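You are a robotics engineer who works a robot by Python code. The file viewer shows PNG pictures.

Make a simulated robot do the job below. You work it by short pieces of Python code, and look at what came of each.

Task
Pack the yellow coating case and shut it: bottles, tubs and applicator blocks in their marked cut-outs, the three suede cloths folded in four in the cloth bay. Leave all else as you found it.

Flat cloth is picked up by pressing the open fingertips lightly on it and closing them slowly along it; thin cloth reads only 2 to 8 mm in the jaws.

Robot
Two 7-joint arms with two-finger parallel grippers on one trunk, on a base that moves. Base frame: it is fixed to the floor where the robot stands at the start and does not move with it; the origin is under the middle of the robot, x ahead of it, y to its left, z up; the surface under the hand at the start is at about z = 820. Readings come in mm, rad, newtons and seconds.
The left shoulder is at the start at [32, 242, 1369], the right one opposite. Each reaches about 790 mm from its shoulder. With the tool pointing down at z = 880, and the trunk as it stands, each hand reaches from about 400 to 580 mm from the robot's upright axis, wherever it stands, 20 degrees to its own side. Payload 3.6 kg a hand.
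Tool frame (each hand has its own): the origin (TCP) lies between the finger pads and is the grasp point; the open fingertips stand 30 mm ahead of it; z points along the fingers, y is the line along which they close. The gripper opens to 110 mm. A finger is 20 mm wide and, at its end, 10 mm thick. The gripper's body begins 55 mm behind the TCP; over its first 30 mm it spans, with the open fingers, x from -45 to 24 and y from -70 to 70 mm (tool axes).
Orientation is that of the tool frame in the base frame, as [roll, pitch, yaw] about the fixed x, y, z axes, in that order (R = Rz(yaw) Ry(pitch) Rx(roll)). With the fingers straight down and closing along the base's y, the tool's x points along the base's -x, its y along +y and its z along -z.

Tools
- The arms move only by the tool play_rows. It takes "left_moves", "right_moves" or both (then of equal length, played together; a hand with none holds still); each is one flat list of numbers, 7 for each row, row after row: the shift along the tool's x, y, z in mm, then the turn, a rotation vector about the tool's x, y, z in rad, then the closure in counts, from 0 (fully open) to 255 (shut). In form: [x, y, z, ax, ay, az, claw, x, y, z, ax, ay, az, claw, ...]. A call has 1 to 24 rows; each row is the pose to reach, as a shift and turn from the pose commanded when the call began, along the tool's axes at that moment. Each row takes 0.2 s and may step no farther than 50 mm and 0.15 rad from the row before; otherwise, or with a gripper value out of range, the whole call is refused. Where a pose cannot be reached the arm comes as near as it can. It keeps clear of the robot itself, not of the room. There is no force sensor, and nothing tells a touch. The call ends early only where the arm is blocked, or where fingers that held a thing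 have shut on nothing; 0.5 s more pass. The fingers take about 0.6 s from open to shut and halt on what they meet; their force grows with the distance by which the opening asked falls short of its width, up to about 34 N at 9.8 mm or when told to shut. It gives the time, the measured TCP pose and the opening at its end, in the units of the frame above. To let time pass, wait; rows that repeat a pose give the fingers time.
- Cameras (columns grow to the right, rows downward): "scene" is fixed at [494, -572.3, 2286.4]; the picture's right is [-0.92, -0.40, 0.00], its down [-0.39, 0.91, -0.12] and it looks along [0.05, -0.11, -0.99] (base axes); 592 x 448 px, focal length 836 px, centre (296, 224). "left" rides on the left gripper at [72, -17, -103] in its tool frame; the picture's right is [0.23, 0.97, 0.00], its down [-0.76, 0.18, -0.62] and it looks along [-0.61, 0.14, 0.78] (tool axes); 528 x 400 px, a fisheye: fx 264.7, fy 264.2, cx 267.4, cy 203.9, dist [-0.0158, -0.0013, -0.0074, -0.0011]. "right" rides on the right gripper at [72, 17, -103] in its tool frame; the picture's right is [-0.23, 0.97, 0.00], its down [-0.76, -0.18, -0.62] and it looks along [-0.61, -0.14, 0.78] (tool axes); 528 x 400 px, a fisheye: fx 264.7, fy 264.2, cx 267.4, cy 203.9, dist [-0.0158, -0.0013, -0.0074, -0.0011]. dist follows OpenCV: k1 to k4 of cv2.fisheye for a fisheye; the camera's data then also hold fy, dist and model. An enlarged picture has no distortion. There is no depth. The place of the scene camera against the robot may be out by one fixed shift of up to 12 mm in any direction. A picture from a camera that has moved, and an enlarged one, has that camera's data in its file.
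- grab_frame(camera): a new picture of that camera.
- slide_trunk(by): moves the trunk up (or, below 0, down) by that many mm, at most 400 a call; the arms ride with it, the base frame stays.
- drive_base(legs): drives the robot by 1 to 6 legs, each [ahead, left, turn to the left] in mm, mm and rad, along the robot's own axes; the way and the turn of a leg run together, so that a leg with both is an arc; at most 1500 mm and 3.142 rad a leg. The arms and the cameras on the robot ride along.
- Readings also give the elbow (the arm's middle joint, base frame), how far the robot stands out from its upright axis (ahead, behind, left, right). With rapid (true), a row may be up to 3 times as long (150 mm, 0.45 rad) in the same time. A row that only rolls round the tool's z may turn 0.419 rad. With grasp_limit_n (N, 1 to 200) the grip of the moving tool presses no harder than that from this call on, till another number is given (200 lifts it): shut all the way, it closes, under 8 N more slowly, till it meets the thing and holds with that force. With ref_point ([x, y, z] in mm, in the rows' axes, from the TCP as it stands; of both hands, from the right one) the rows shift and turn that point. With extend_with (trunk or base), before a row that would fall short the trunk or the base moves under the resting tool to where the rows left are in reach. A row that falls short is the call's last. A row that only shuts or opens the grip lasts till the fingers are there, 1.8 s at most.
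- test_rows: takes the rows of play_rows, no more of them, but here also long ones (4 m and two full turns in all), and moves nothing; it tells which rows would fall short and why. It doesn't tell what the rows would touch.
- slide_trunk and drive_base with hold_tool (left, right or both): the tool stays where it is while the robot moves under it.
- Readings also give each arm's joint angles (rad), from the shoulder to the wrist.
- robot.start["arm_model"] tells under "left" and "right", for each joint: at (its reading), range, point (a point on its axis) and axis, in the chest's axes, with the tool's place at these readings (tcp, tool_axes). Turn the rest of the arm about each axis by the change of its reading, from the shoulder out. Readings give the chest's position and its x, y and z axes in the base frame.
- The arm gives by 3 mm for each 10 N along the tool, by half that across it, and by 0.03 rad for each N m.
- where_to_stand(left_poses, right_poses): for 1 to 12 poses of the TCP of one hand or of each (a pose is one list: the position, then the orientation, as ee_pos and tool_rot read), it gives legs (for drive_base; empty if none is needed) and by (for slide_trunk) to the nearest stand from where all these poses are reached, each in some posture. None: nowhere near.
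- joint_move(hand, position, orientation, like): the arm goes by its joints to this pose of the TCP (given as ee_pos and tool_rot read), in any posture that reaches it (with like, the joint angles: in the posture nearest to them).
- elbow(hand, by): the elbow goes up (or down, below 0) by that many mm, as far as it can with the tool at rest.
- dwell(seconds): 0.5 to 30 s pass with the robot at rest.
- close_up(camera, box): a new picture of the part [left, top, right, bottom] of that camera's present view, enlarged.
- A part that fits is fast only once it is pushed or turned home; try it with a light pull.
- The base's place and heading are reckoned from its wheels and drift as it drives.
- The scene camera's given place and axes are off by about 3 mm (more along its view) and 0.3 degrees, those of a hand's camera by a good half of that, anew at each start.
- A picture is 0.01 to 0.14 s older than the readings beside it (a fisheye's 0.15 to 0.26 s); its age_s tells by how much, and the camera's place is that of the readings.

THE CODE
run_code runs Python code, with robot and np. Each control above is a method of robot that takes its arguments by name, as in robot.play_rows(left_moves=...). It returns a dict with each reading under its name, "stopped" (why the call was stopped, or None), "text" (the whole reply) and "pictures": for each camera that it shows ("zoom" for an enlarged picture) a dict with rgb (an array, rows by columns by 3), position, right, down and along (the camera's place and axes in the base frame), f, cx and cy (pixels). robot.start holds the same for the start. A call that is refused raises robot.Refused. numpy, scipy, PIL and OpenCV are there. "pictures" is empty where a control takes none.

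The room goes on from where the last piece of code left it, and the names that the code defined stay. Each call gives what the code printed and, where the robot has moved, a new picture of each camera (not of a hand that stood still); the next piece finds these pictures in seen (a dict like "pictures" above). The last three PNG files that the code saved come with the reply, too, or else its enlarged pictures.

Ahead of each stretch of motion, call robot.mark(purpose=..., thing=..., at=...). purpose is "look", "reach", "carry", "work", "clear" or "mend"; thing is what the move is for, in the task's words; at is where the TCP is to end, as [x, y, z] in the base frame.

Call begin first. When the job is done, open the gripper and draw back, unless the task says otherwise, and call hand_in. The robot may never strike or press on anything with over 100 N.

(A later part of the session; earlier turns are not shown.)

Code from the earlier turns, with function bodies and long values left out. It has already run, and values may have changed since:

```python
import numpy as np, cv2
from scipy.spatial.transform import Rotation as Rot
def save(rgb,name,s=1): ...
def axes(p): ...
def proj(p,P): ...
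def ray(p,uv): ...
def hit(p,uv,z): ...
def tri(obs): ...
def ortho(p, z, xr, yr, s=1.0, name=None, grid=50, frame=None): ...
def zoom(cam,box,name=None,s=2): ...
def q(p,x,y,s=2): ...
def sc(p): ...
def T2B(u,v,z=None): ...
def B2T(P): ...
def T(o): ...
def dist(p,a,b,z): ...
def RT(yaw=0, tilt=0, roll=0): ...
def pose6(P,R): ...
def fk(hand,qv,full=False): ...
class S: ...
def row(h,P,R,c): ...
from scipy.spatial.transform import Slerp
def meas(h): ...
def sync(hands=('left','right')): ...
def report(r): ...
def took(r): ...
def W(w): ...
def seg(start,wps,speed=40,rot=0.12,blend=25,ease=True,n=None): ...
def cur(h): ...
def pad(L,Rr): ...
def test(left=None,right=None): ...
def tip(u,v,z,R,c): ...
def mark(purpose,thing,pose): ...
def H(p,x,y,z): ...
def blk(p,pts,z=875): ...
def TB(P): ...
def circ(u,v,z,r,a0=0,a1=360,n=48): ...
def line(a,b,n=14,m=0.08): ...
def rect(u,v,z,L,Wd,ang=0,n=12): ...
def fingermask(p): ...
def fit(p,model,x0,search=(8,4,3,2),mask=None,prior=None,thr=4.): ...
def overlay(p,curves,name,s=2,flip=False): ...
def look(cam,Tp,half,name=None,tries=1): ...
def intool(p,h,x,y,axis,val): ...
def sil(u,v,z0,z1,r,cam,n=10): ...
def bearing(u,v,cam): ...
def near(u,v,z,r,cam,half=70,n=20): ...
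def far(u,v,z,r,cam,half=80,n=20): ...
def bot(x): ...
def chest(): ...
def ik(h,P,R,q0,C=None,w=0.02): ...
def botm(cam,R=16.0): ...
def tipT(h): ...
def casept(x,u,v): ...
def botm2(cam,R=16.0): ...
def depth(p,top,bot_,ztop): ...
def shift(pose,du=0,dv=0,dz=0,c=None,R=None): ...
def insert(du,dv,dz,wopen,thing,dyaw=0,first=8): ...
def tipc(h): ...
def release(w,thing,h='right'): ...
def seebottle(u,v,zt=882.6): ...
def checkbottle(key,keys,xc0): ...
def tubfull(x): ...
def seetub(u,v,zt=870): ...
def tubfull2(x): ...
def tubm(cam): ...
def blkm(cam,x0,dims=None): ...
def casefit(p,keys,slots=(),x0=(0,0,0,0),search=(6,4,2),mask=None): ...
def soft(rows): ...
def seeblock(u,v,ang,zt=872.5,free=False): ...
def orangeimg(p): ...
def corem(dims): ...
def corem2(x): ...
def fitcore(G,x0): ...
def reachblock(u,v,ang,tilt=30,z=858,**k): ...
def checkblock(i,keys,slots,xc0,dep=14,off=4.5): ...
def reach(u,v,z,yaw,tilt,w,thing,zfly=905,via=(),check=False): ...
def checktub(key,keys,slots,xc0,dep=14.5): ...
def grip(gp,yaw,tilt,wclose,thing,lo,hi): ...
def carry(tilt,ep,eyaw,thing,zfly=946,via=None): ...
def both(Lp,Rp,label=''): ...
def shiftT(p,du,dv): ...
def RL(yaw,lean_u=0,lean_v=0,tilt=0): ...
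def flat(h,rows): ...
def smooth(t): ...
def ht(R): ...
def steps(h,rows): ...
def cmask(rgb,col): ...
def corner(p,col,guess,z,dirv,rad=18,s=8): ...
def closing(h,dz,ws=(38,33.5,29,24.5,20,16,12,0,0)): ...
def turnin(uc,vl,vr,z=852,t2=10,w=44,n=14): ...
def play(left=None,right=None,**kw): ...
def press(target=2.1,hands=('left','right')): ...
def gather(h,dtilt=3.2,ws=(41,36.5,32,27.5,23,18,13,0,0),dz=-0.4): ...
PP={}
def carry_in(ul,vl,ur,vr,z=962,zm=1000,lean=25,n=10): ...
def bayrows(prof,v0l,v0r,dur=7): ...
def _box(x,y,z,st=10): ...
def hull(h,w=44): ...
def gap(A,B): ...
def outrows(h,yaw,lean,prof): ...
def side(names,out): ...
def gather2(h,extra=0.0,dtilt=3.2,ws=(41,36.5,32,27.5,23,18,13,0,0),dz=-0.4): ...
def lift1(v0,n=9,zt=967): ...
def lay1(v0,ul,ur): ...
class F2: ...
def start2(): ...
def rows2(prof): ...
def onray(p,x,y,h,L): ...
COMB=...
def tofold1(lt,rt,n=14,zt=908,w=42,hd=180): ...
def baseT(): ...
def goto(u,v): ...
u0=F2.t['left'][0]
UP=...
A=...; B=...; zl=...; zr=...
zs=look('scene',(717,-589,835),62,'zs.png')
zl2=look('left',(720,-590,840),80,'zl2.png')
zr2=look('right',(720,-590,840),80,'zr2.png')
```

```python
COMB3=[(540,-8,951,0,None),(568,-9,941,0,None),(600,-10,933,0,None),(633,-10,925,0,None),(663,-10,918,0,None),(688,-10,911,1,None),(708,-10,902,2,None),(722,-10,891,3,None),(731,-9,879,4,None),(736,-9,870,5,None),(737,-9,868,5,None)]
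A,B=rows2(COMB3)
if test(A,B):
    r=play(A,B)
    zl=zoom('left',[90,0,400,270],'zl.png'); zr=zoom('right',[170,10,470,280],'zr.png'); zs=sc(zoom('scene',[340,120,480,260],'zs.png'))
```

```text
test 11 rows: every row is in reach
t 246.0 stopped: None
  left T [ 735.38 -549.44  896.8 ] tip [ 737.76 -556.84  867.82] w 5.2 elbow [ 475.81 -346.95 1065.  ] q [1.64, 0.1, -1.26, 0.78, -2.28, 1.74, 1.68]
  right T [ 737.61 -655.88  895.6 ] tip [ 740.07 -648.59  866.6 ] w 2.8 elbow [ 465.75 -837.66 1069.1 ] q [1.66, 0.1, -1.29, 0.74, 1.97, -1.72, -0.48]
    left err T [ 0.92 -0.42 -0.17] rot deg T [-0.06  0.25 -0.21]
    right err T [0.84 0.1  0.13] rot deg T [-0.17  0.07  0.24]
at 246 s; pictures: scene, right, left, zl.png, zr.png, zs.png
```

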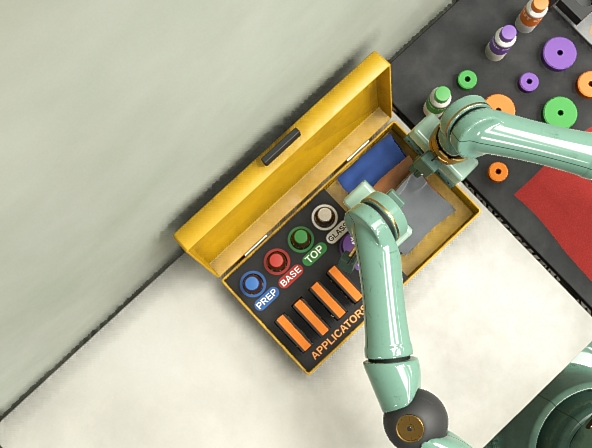

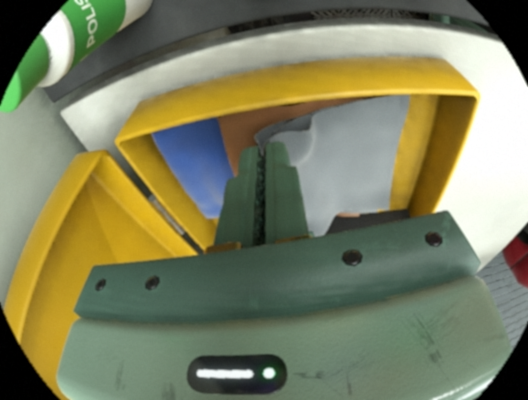

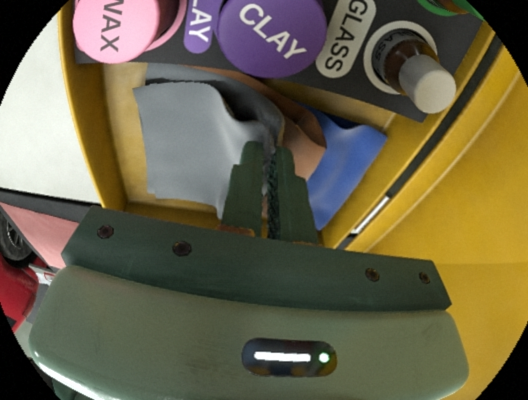

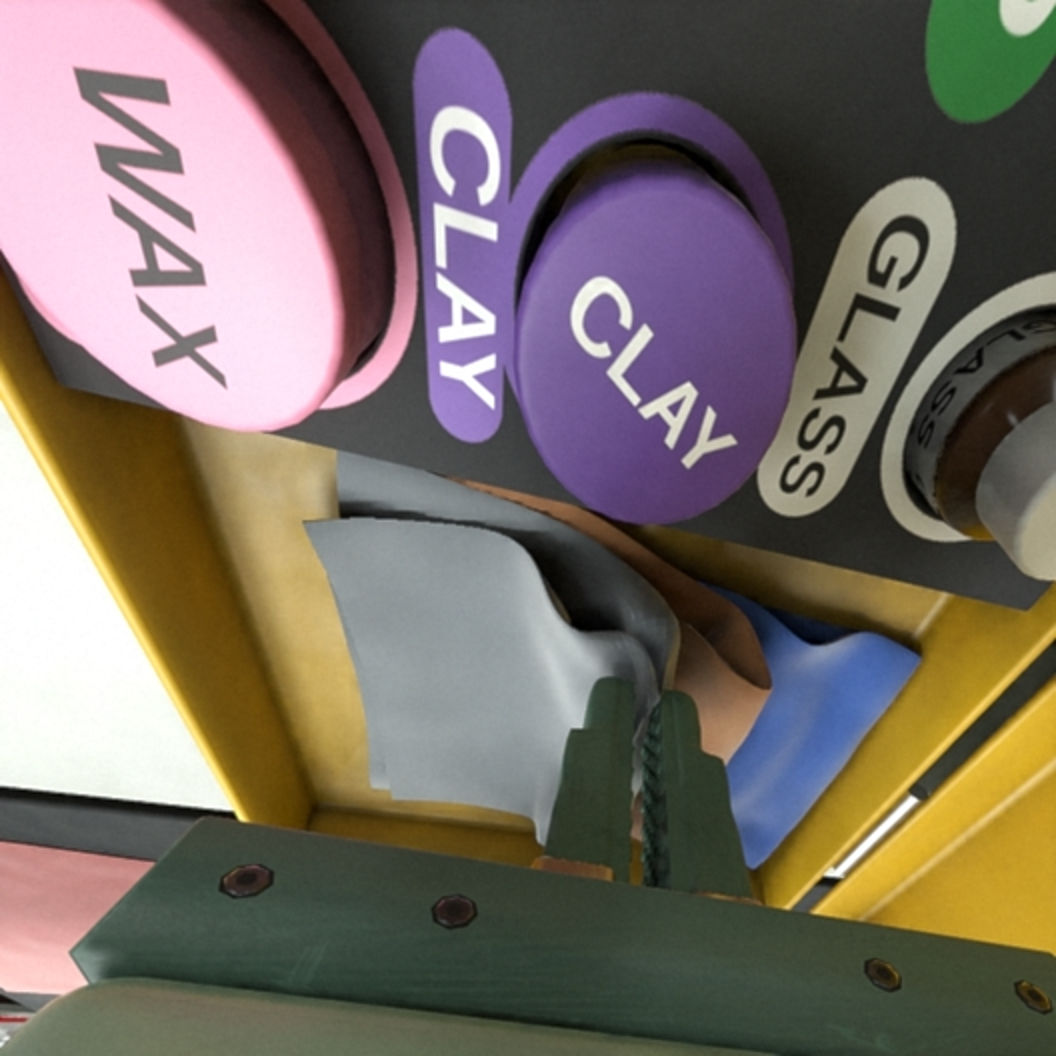

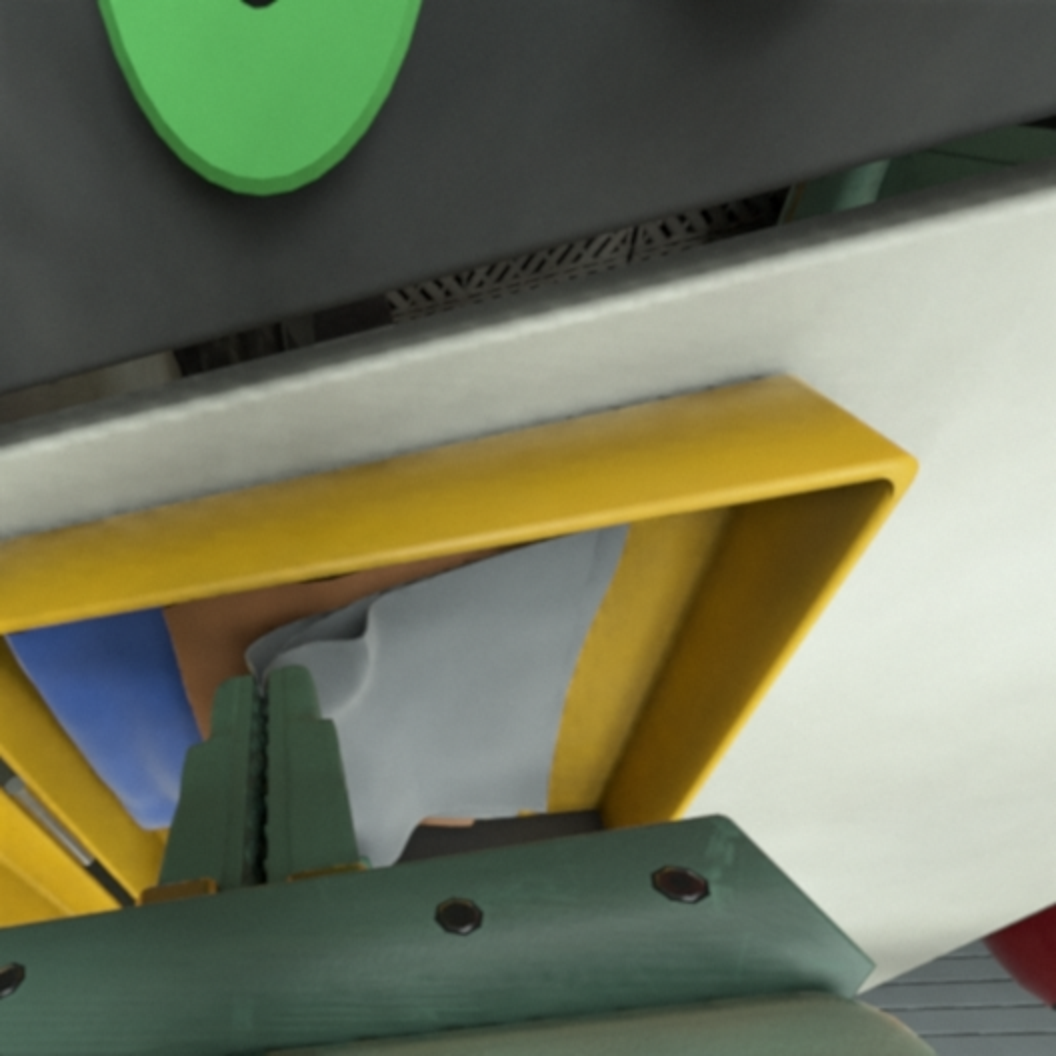

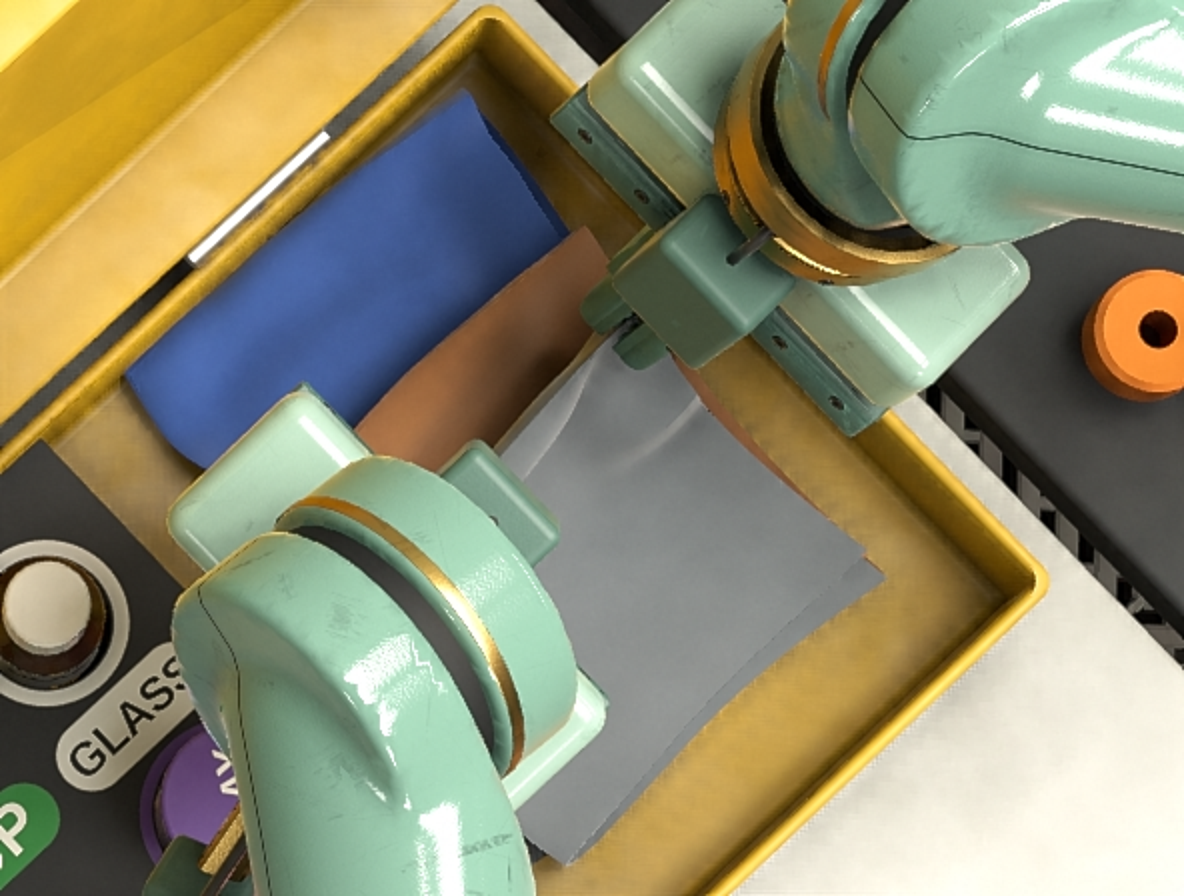

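```python
REL=[(742,-9,862,6,None),(746,-9,858,7,None),(747,-9,858,7.5,10),(748,-9,859,8,15),(752,-9,863,9,19),(756,-9,872,10,20),(756,-9,888,10,20),(750,-9,908,10,20)]
A0,B0=rows2(REL)
if test(A0,B0):
    mark('clear','grey cloth',B0[-1]); r=play(A0,B0)
    zl=zoom('left',[90,0,400,270],'zl.png'); zr=zoom('right',[170,10,470,280],'zr.png'); zs=sc(zoom('scene',[340,120,480,260],'zs.png'))
```

```text
test 8 rows: every row is in reach
t 248.1 stopped: None
  left T [ 745.62 -549.67  936.5 ] tip [ 750.66 -557.09  907.87] w 19.2 elbow [ 478.2 -337.4 1082. ] q [1.7, 0.13, -1.26, 0.85, -2.3, 1.72, 1.73]
  right T [ 747.26 -656.26  935.  ] tip [ 752.38 -648.91  906.37] w 18.8 elbow [ 466.5  -849.43 1084.  ] q [1.7, 0.14, -1.27, 0.83, 1.93, -1.71, -0.44]
    left err T [ 0.67 -0.65 -0.14] rot deg T [-0.11  0.02 -0.05]
    right err T [ 0.01 -0.28 -0.14] rot deg T [ 0.   -0.09 -0.14]
at 248 s; pictures: scene, right, left, zl.png, zr.png, zs.png
```

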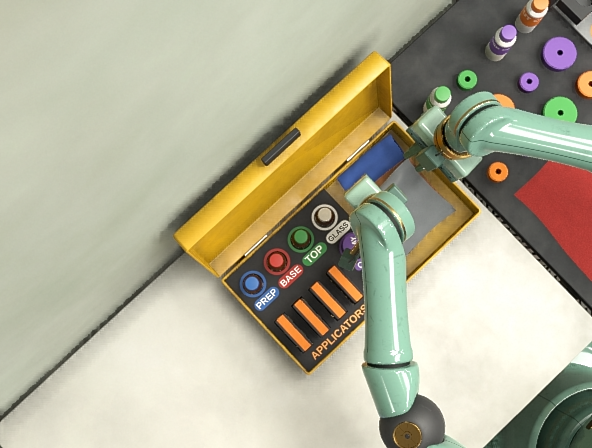

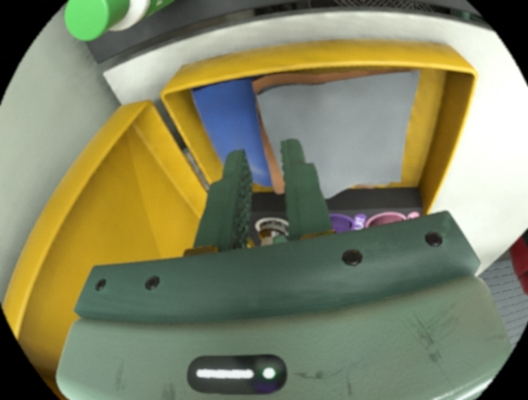

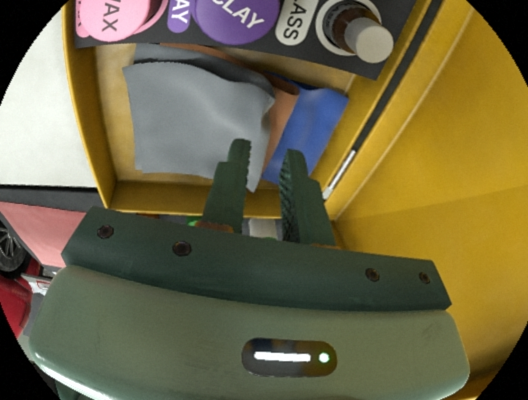

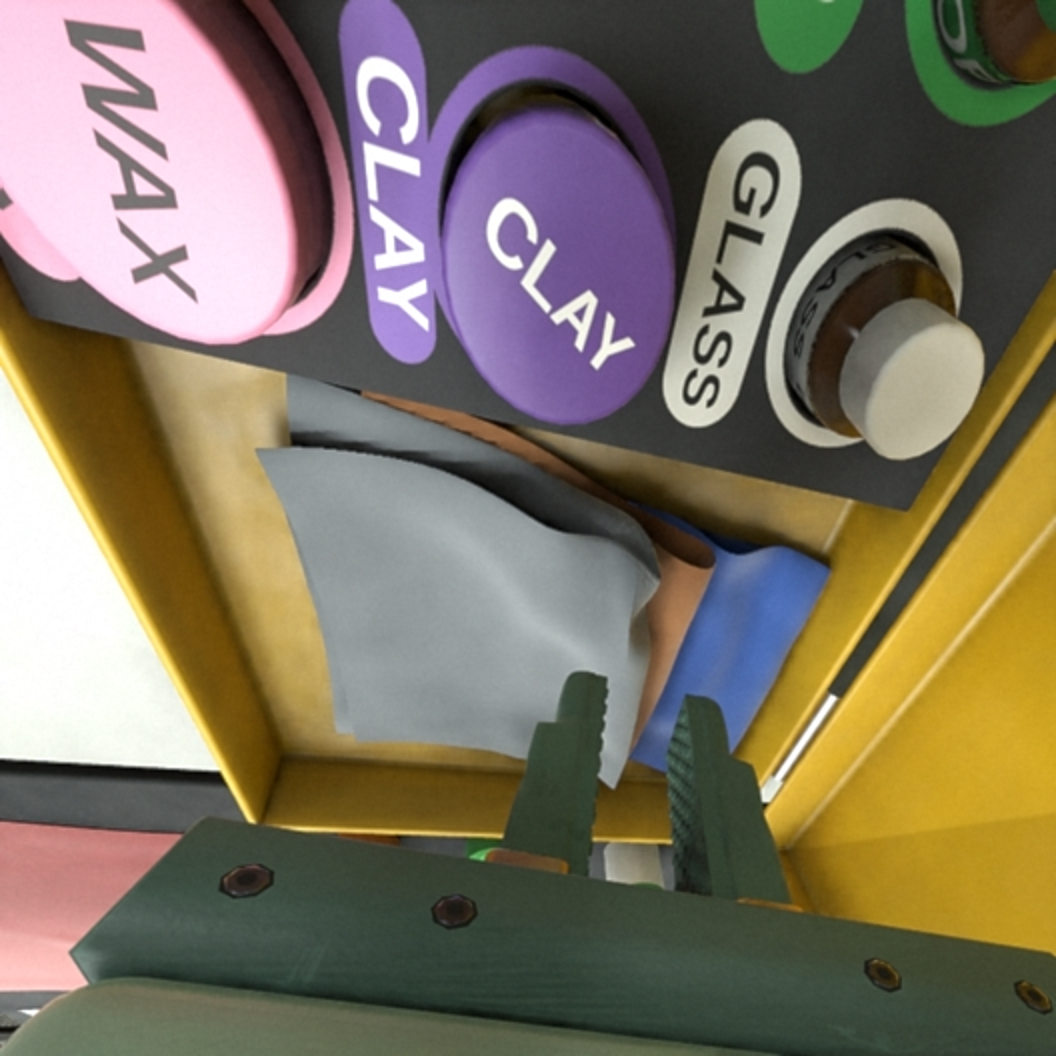

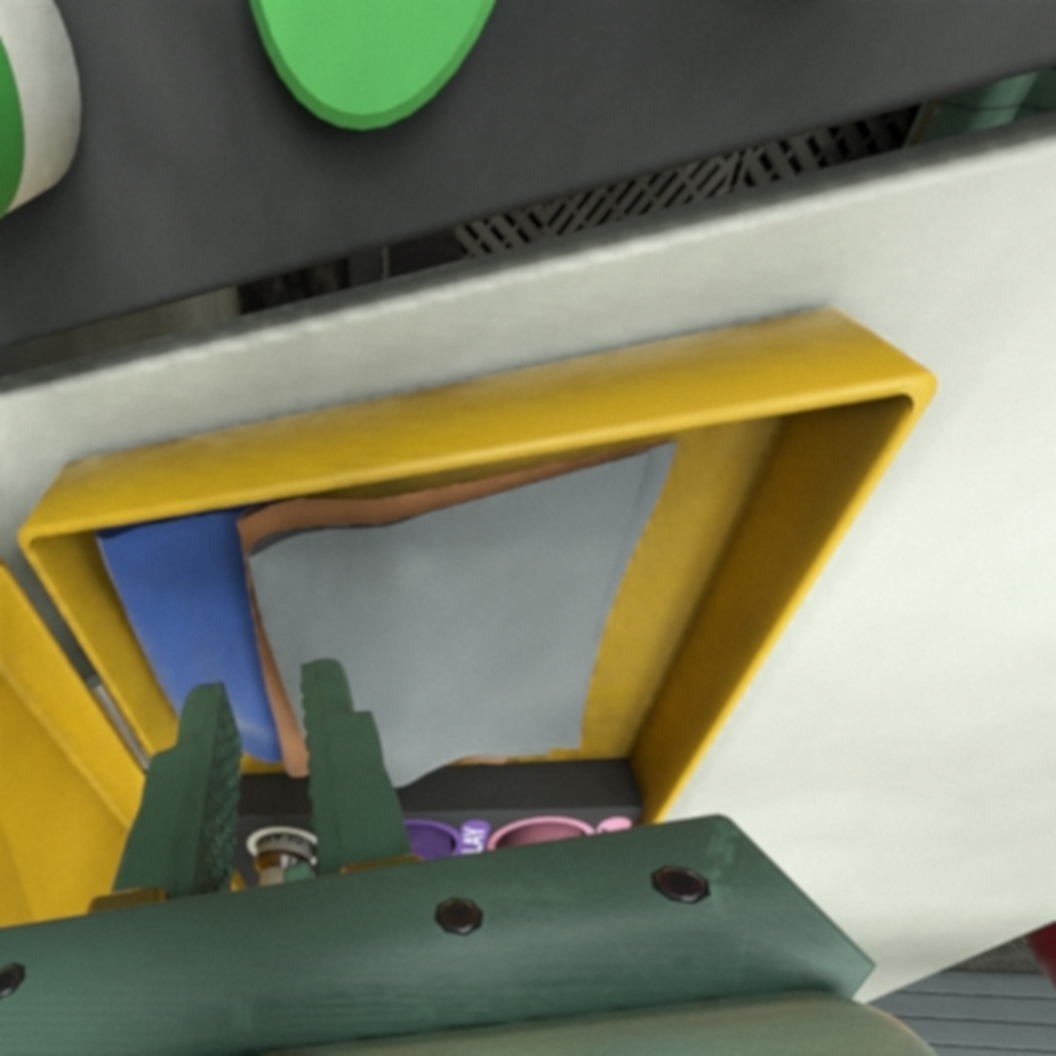

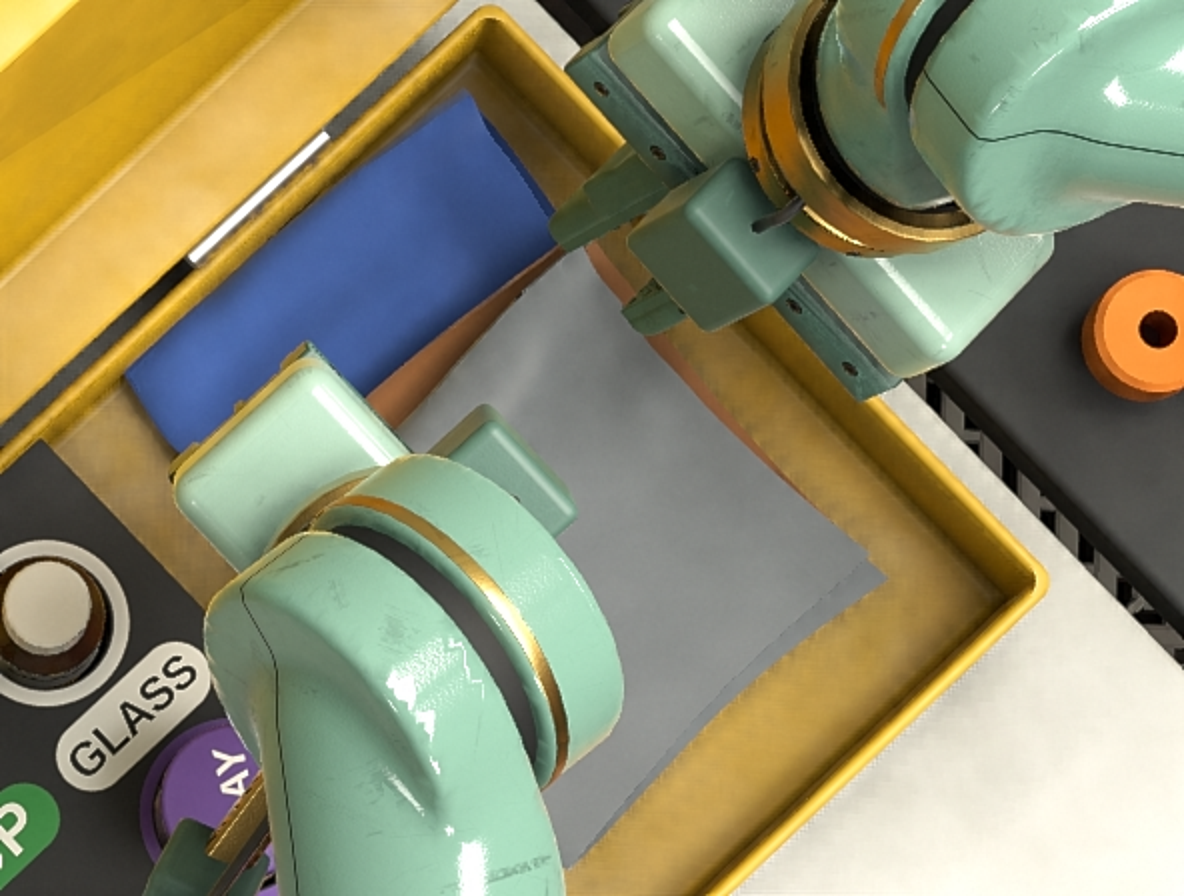

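```python
zl2=look('left',(745,-560,865),60,'zl2.png'); zr2=look('right',(745,-560,865),60,'zr2.png')
zh=look('scene',(890,-472,1085),40,'zh.png')
```

```text
at 248 s; pictures: zl2.png, zr2.png, zh.png
```

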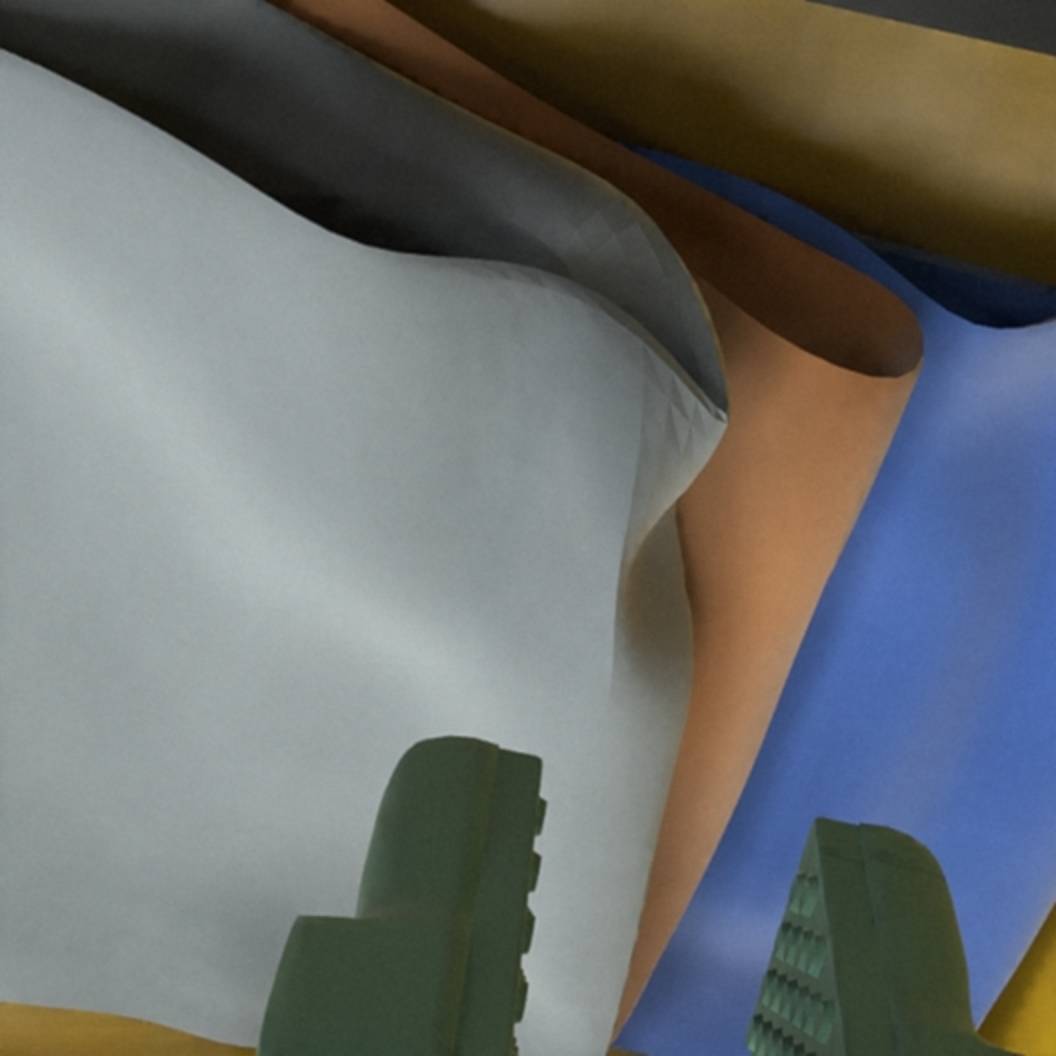

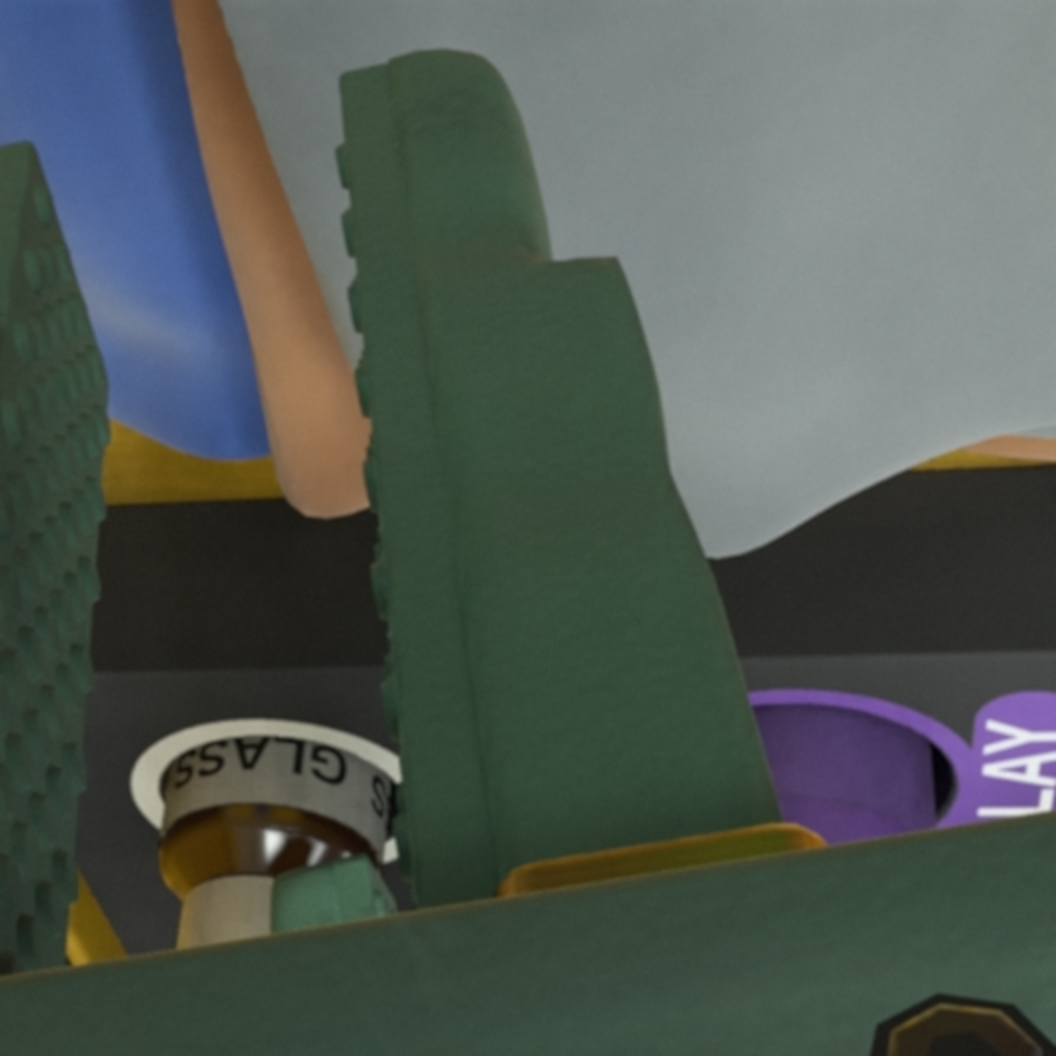

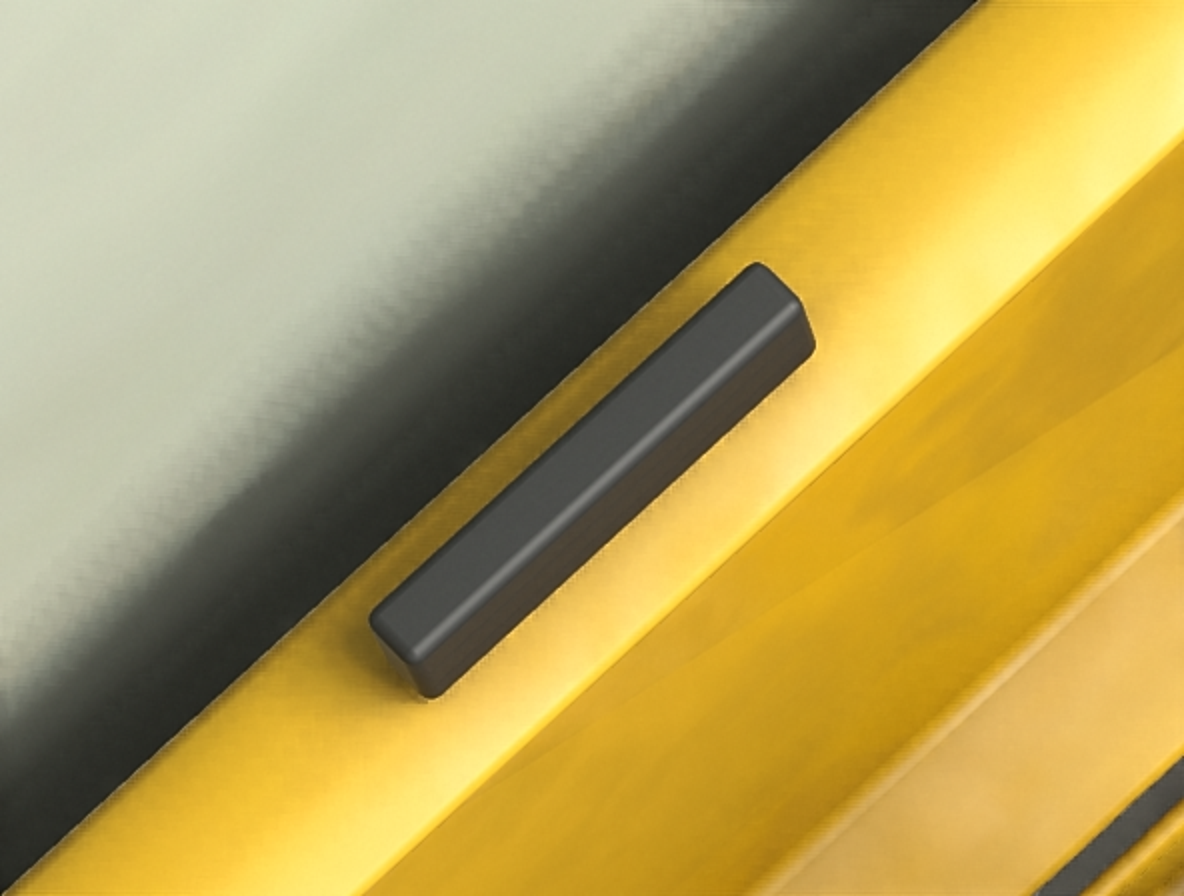

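```python
print('grey fold apex',[H(zl2,727,415,z) for z in (865,875,885)], 'R view', T([q(zl2,600,295),q(zr2,715,557)]))
print('orange apex',T([q(zl2,890,376),q(zr2,325,518)]))
zk=look('scene',(860,-600,960),85,'zk.png')
zhl=look('left',(831,-595,864),45,'zhl.png')
zhr=look('right',(831,-640,864),70,'zhr.png')
```

```text
grey fold apex [array([ 756.6, -540.5,  865. ]), array([ 753.74, -534.69,  875.  ]), array([ 750.88, -528.89,  885.  ])] R view (array([ 734.82, -537.44,  854.56]), array([11.1, 11.1]))
orange apex (array([ 773.09, -543.4 ,  848.85]), array([2.2, 2.2]))
at 248 s; pictures: zk.png, zhl.png, zhr.png
```

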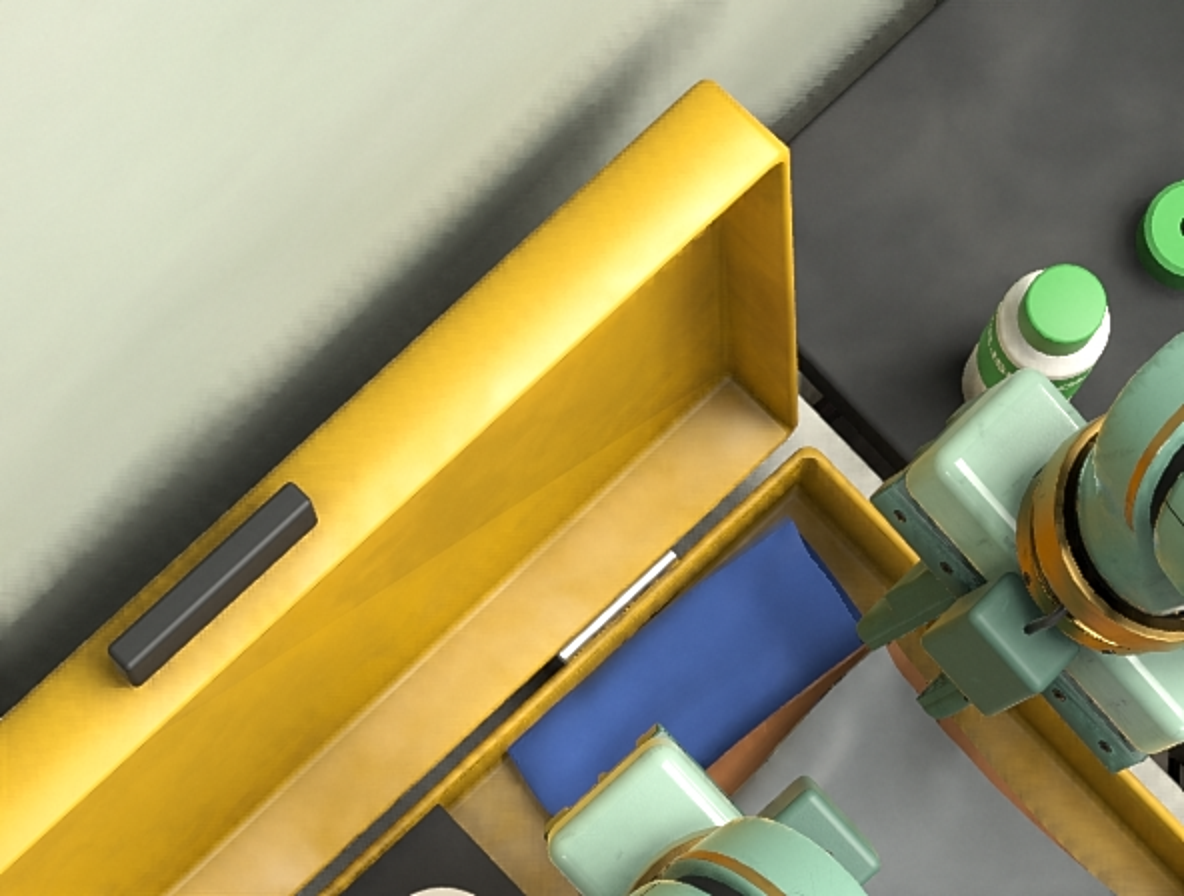

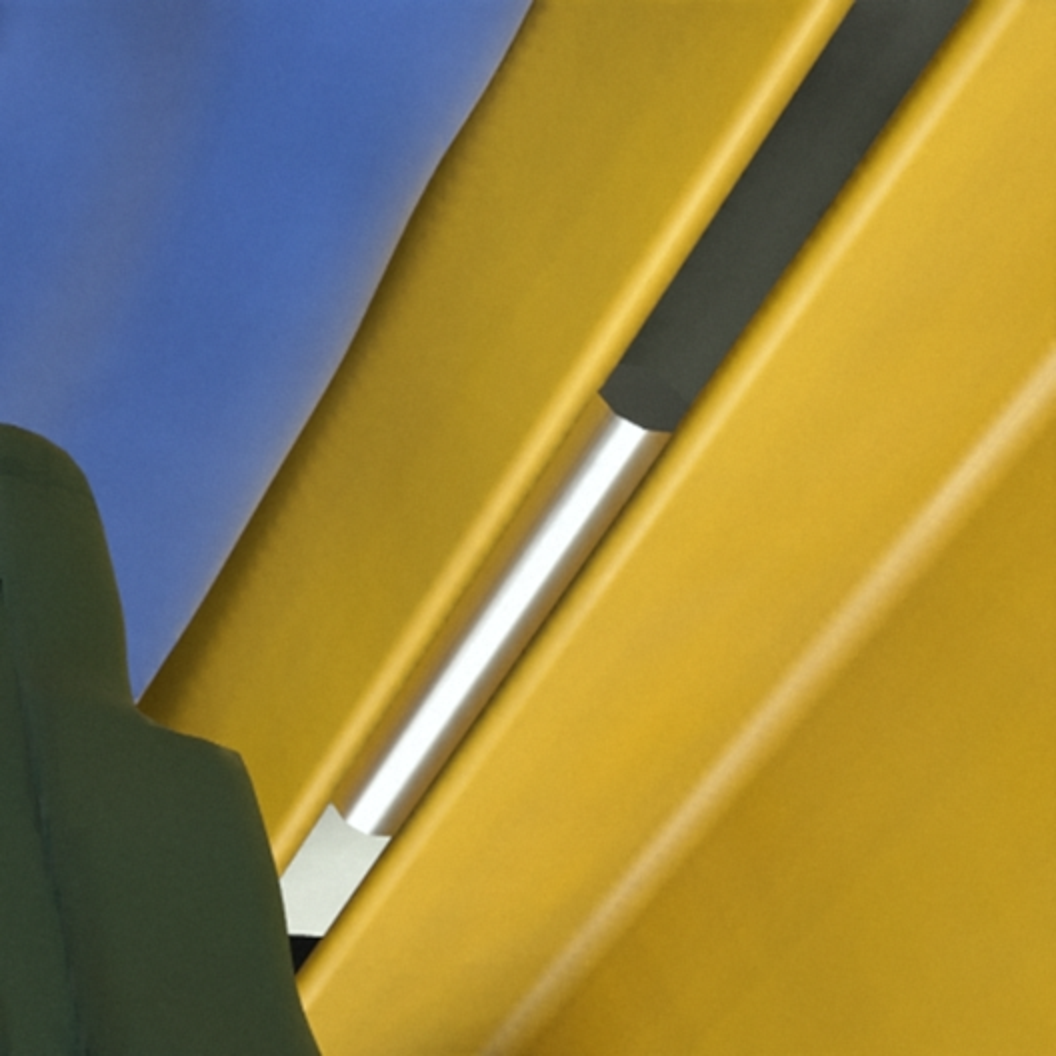

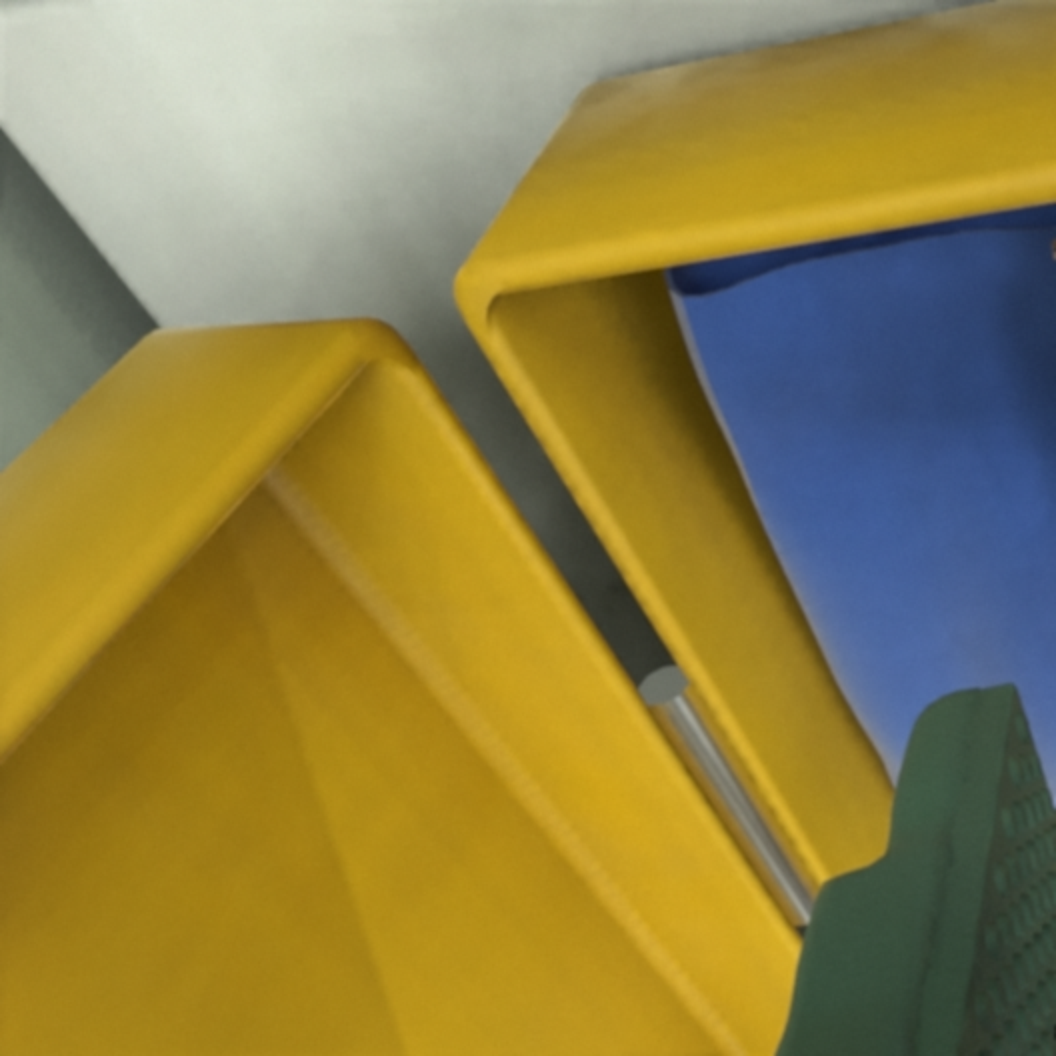

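```python
def uz(obs):
    A=[];b=[]
    for p,uv in obs:
        o=B2T(p['position']); d=B2T(ray(p,uv)); n=np.array([d[2],-d[0]]); n/=np.linalg.norm(n); A.append(n); b.append(n@o[[0,2]])
    x=np.linalg.lstsq(np.array(A),np.array(b),rcond=None)[0]; return x,np.array(A)@x-b
print('hinge L+scene',uz([q(zhl,645,397),q(zk,561,659)]),T([q(zhl,645,397),q(zk,561,659)]))
print('hinge R+scene',uz([q(zhr,662,685),q(zk,674,555)]),T([q(zhr,662,685),q(zk,674,555)]))
print('hinge L now + L before',uz([q(zhl,645,397),q(PP['left'],960,360)]))
for z in (860,862,865): print(z,'L',H(zhl,645,397,z),'R',H(zhr,662,685,z),'S',H(zk,561,659,z),H(zk,674,555,z))
# lid, scene only: corners lie in the side plane v=const
def atv(p,x,y,v):
    o=B2T(p['position']); d=B2T(ray(*q(p,x,y))); return o+d*(v-o[1])/d[1]
print('case back right',H(zk,808,450,865))
for z in (1075,1080,1085,1090): print(z,'lid rim top',H(zk,788,150,z),'lid back top',H(zk,706,80,z-8.5))
print('lid rim bottom',H(zk,793,430,868))
for z in (1095,1100,1105,1110): print(z,'tab top',H(zh,368,622,z),H(zh,412,662,z),H(zh,757,260,z),H(zh,802,303,z))
for z in (1075,1080,1085): print(z,'tab foot',H(zh,432,700,z),H(zh,817,348,z))
print('right cam earlier: tab',[B2T(ray(*q(PP['right'],100,690)))],B2T(PP['right']['position']))
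print('wall foot',H(zk,860,70,822))
```

```text
hinge L+scene (array([827.46, 874.29]), array([-0., -0.])) (array([ 826.08, -563.57,  877.26]), array([1.7, 1.7]))
hinge R+scene (array([827.53, 871.14]), array([0., 0.])) (array([ 833.33, -620.21,  857.19]), array([5.3, 5.3]))
hinge L now + L before (array([840.92, 857.62]), array([-0.,  0.]))
860 L [ 839.   -578.86  860.  ] R [ 836.26 -624.53  860.  ] S [ 828.87 -565.37  860.  ] [ 828.63 -616.55  860.  ]
862 L [ 837.38 -577.24  862.  ] R [ 834.69 -626.18  862.  ] S [ 828.68 -565.02  862.  ] [ 828.43 -616.13  862.  ]
865 L [ 834.96 -574.81  865.  ] R [ 832.34 -628.67  865.  ] S [ 828.38 -564.48  865.  ] [ 828.14 -615.49  865.  ]
case back right [ 823.4  -672.05  865.  ]
1075 lid rim top [ 869.75 -674.93 1075.  ] lid back top [ 901.87 -674.67 1066.5 ]
1080 lid rim top [ 869.   -673.43 1080.  ] lid back top [ 901.   -673.18 1071.5 ]
1085 lid rim top [ 868.25 -671.94 1085.  ] lid back top [ 900.12 -671.69 1076.5 ]
1090 lid rim top [ 867.5  -670.44 1090.  ] lid back top [ 899.24 -670.21 1081.5 ]
lid rim bottom [ 831.33 -672.36  868.  ]
1095 tab top [ 892.44 -434.24 1095.  ] [ 884.71 -434.81 1095.  ] [ 892.89 -503.58 1095.  ] [ 884.74 -503.95 1095.  ]
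1100 tab top [ 891.59 -433.72 1100.  ] [ 883.88 -434.3  1100.  ] [ 892.03 -502.78 1100.  ] [ 883.92 -503.14 1100.  ]
1105 tab top [ 890.73 -433.21 1105.  ] [ 883.06 -433.78 1105.  ] [ 891.17 -501.97 1105.  ] [ 883.09 -502.34 1105.  ]
1110 tab top [ 889.87 -432.7  1110.  ] [ 882.23 -433.27 1110.  ] [ 890.31 -501.17 1110.  ] [ 882.26 -501.53 1110.  ]
1075 tab foot [ 882.5  -435.34 1075.  ] [ 882.28 -504.47 1075.  ]
1080 tab foot [ 881.7  -434.83 1080.  ] [ 881.47 -503.67 1080.  ]
1085 tab foot [ 880.9  -434.32 1085.  ] [ 880.67 -502.88 1085.  ]
right cam earlier: tab [array([ 0.86,  0.52, -0.01])] [ 483.53 -728.84 1098.6 ]
wall foot [ 911.17 -788.3   822.  ]
at 248 s; pictures: none, as the robot has not moved
```

```python
def lidpose(P,p,w,v,back=7.5,low=2.5,c=None):
    """tool leant forward by p, heading 180; the point `back` behind the tips and `low` under their centre line lies at P=(u,z)"""
    R=RL(180,p); X=T2B(P[0],v,P[1]); return (X-R[:,2]*(30-back)+R[:,0]*low,R,W(w) if c is None else c)
def arc(Hg,P0,v,p0,p1,sweep,n=16,c=255):
    d=np.array(P0)-Hg; Rr=np.linalg.norm(d); a0=np.arctan2(d[1],d[0]); out=[]
    for i in range(1,n+1):
        f=np.interp(i/n,[0,1/n,2/n,1-3/n,1-2/n,1-1/n,1],[0,.025,.08,.9,.955,.987,1]); a=a0+np.radians(sweep)*f
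        out.append(lidpose(Hg+Rr*np.array([np.cos(a),np.sin(a)]),p0+(p1-p0)*f,0,v,c=c))
    return out
Hg=np.array([835.,863.]); P0=np.array([895.,1086.]); VT=-476
def toLid(pre,n=15):
    t=tipc('left'); e=B2T(pre[0]+30*pre[1][:,2]); sl=Slerp([0,1],Rot.from_matrix([cur('left')[1],pre[1]])); A=[];B=[]
    tr=tipc('right'); slr=Slerp([0,1],Rot.from_matrix([cur('right')[1],RL(90,0,0,14)]))
    for i in range(1,n+1):
        f=i/n; k=np.interp(f,[0,1/n,1],[0,.04,1])
        u=np.interp(f,[0,.3,.6,.8,1],[t[0],t[0]-4,t[0]+14,t[0]+48,e[0]]); z=np.interp(f,[0,.07,.6,.8,.93,1],[t[2],t[2]+12,1085,1116,e[2]+2,e[2]])
        A.append(tip(u,t[1]+(e[1]-t[1])*smooth(min(1,f*1.25)),z,sl(k).as_matrix(),W(20+72*smooth(np.clip(f*1.4-.3,0,1)))))
        g=smooth(min(1,f*1.25)); B.append(tip(tr[0]+(490-tr[0])*g,tr[1]+(-775-tr[1])*smooth(min(1,f*1.4)),tr[2]+(965-tr[2])*smooth(min(1,f*3)),slr(g).as_matrix(),W(20+20*g)))
    return A,B
for p0,p1 in ((68,72),(60,72),(72,60)):
    pre=lidpose(P0-60*np.array([np.sin(np.radians(p0)),-np.cos(np.radians(p0))])+[0,6],p0,92,VT)
    A,B=toLid(pre); G=lidpose(P0,p0,92,VT); C=arc(Hg,P0,VT,p0,p1,100)
    print(p0,p1,steps('left',A),steps('right',B),gap(A,B)); test(A,B); test(A[1::2]+[A[-1],G]+C[1::2])
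    qv=S.last['left_joint angles']; out=[]
    for R_ in A+[G]+C:
        qv,e,el,d=ik('left',R_[0],R_[1],qv); out.append((el,d,e,qv))
    for i in (14,15,19,23,27,31): print('  ',i,out[i])
```

```text
68 72 (np.float64(21.8), 0.132) (np.float64(36.4), 0.022) [25, 29, 41, 61, 90, 123, 154, 184, 211, 230, 242, 247, 250, 253, 261]
test 15 rows: every row is in reach
test 17 rows: left hand would fall short: row 14, 15, 16, 17 (row 14: joint 3, 5 at its end (1 is at the shoulder); short by 48.0 mm and 0.017 rad; another posture of the arm reaches the last pose; with extend_with the robot looks for a place from which the rows are in reach)
   14 (array([ 457.72, -254.5 , 1177.74]), np.float64(503.93078401323294), np.float64(0.00214841803676058), array([ 2.05,  0.4 , -1.68,  1.36, -2.77,  1.22,  0.94]))
   15 (array([ 472.58, -296.27, 1149.88]), np.float64(552.9434689309359), np.float64(0.018520251818794384), array([ 1.95,  0.26, -1.64,  1.01, -2.71,  1.01,  0.88]))
   19 (array([ 448.6 , -233.42, 1184.8 ]), np.float64(464.5413438047602), np.float64(0.008338340231622833), array([ 2.1 ,  0.47, -1.78,  1.58, -2.86,  1.29,  1.1 ]))
   23 (array([ 391.71, -288.71, 1315.9 ]), np.float64(355.50821791827076), np.float64(0.04291429542128333), array([ 2.63,  0.25, -2.49,  2.08, -2.86,  1.24,  1.97]))
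   27 (array([ 409.08, -370.62, 1301.19]), np.float64(313.4248857769814), np.float64(4.201428437330341), array([ 2.55, -0.02, -2.57,  2.24, -2.86,  1.48,  2.22]))
   31 (array([ 440.44, -394.26, 1247.59]), np.float64(330.81511872806794), np.float64(7.661599058688169), array([ 2.35, -0.09, -2.57,  2.18, -2.86,  1.62,  2.21]))
60 72 (np.float64(22.0), 0.127) (np.float64(36.4), 0.022) [25, 30, 43, 64, 93, 127, 159, 192, 219, 238, 250, 255, 260, 267, 273]
test 15 rows: every row is in reach
test 17 rows: left hand would fall short: row 14, 15, 16, 17 (row 14: joint 3, 5 at its end (1 is at the shoulder); short by 19.0 mm and 0.017 rad; another posture of the arm reaches the last pose; with extend_with the robot looks for a place from which the rows are in reach)
   14 (array([ 460.55, -271.42, 1184.65]), np.float64(527.0761969914472), np.float64(0.0026899009080008887), array([ 2.07,  0.34, -1.61,  1.21, -2.58,  1.28,  0.71]))
   15 (array([ 474.09, -315.92, 1155.37]), np.float64(569.3185714277724), np.float64(0.02196995520920698), array([ 1.96,  0.2 , -1.57,  0.87, -2.53,  1.09,  0.62]))
   19 (array([ 452.8 , -237.22, 1174.15]), np.float64(476.95156439140624), np.float64(0.006313797743872997), array([ 2.04,  0.46, -1.66,  1.51, -2.76,  1.36,  0.91]))
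   23 (array([ 413.39, -231.49, 1262.11]), np.float64(361.1533988408157), np.float64(0.022864143556809227), array([ 2.43,  0.46, -2.2 ,  2.05, -2.86,  1.39,  1.57]))
   27 (array([ 408.55, -365.41, 1302.51]), np.float64(312.5427601205819), np.float64(3.6846586022584167), array([ 2.56, -0.  , -2.57,  2.25, -2.86,  1.46,  2.22]))
   31 (array([ 440.44, -394.26, 1247.59]), np.float64(330.81501166795584), np.float64(7.661582013540541), array([ 2.35, -0.09, -2.57,  2.18, -2.86,  1.62,  2.21]))
72 60 (np.float64(21.6), 0.134) (np.float64(36.4), 0.022) [25, 29, 40, 60, 87, 120, 150, 180, 207, 226, 237, 240, 241, 245, 253]
test 15 rows: every row is in reach
test 17 rows: left hand would fall short: row 15, 16, 17 (row 15: joint 3, 5 at its end (1 is at the shoulder); short by 31.0 mm and 0.017 rad; another posture of the arm reaches the last pose; with extend_with the robot looks for a place from which the rows are in reach)
   14 (array([ 455.91, -249.74, 1179.06]), np.float64(494.6678784136255), np.float64(0.002128624124469112), array([ 2.07,  0.41, -1.75,  1.41, -2.86,  1.19,  1.07]))
   15 (array([ 471.43, -290.38, 1151.21]), np.float64(546.4841374169202), np.float64(0.01778031000269786), array([ 1.96,  0.28, -1.71,  1.07, -2.8 ,  0.98,  1.03]))
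   19 (array([ 447.94, -233.81, 1187.61]), np.float64(463.9337423599312), np.float64(0.005938926968743192), array([ 2.11,  0.47, -1.8 ,  1.58, -2.86,  1.28,  1.12]))
   23 (array([ 415.78, -225.89, 1254.03]), np.float64(362.203831384434), np.float64(0.01061542534147743), array([ 2.4 ,  0.48, -2.16,  2.05, -2.86,  1.41,  1.52]))
   27 (array([ 405.6 , -336.38, 1307.23]), np.float64(309.2080944333383), np.float64(1.0070100982951304), array([ 2.58,  0.09, -2.57,  2.26, -2.86,  1.32,  2.2 ]))
   31 (array([ 437.71, -353.98, 1261.05]), np.float64(321.5609005740403), np.float64(3.0734015425408034), array([ 2.4 ,  0.03, -2.57,  2.21, -2.86,  1.4 ,  2.19]))
at 248 s; pictures: scene
```

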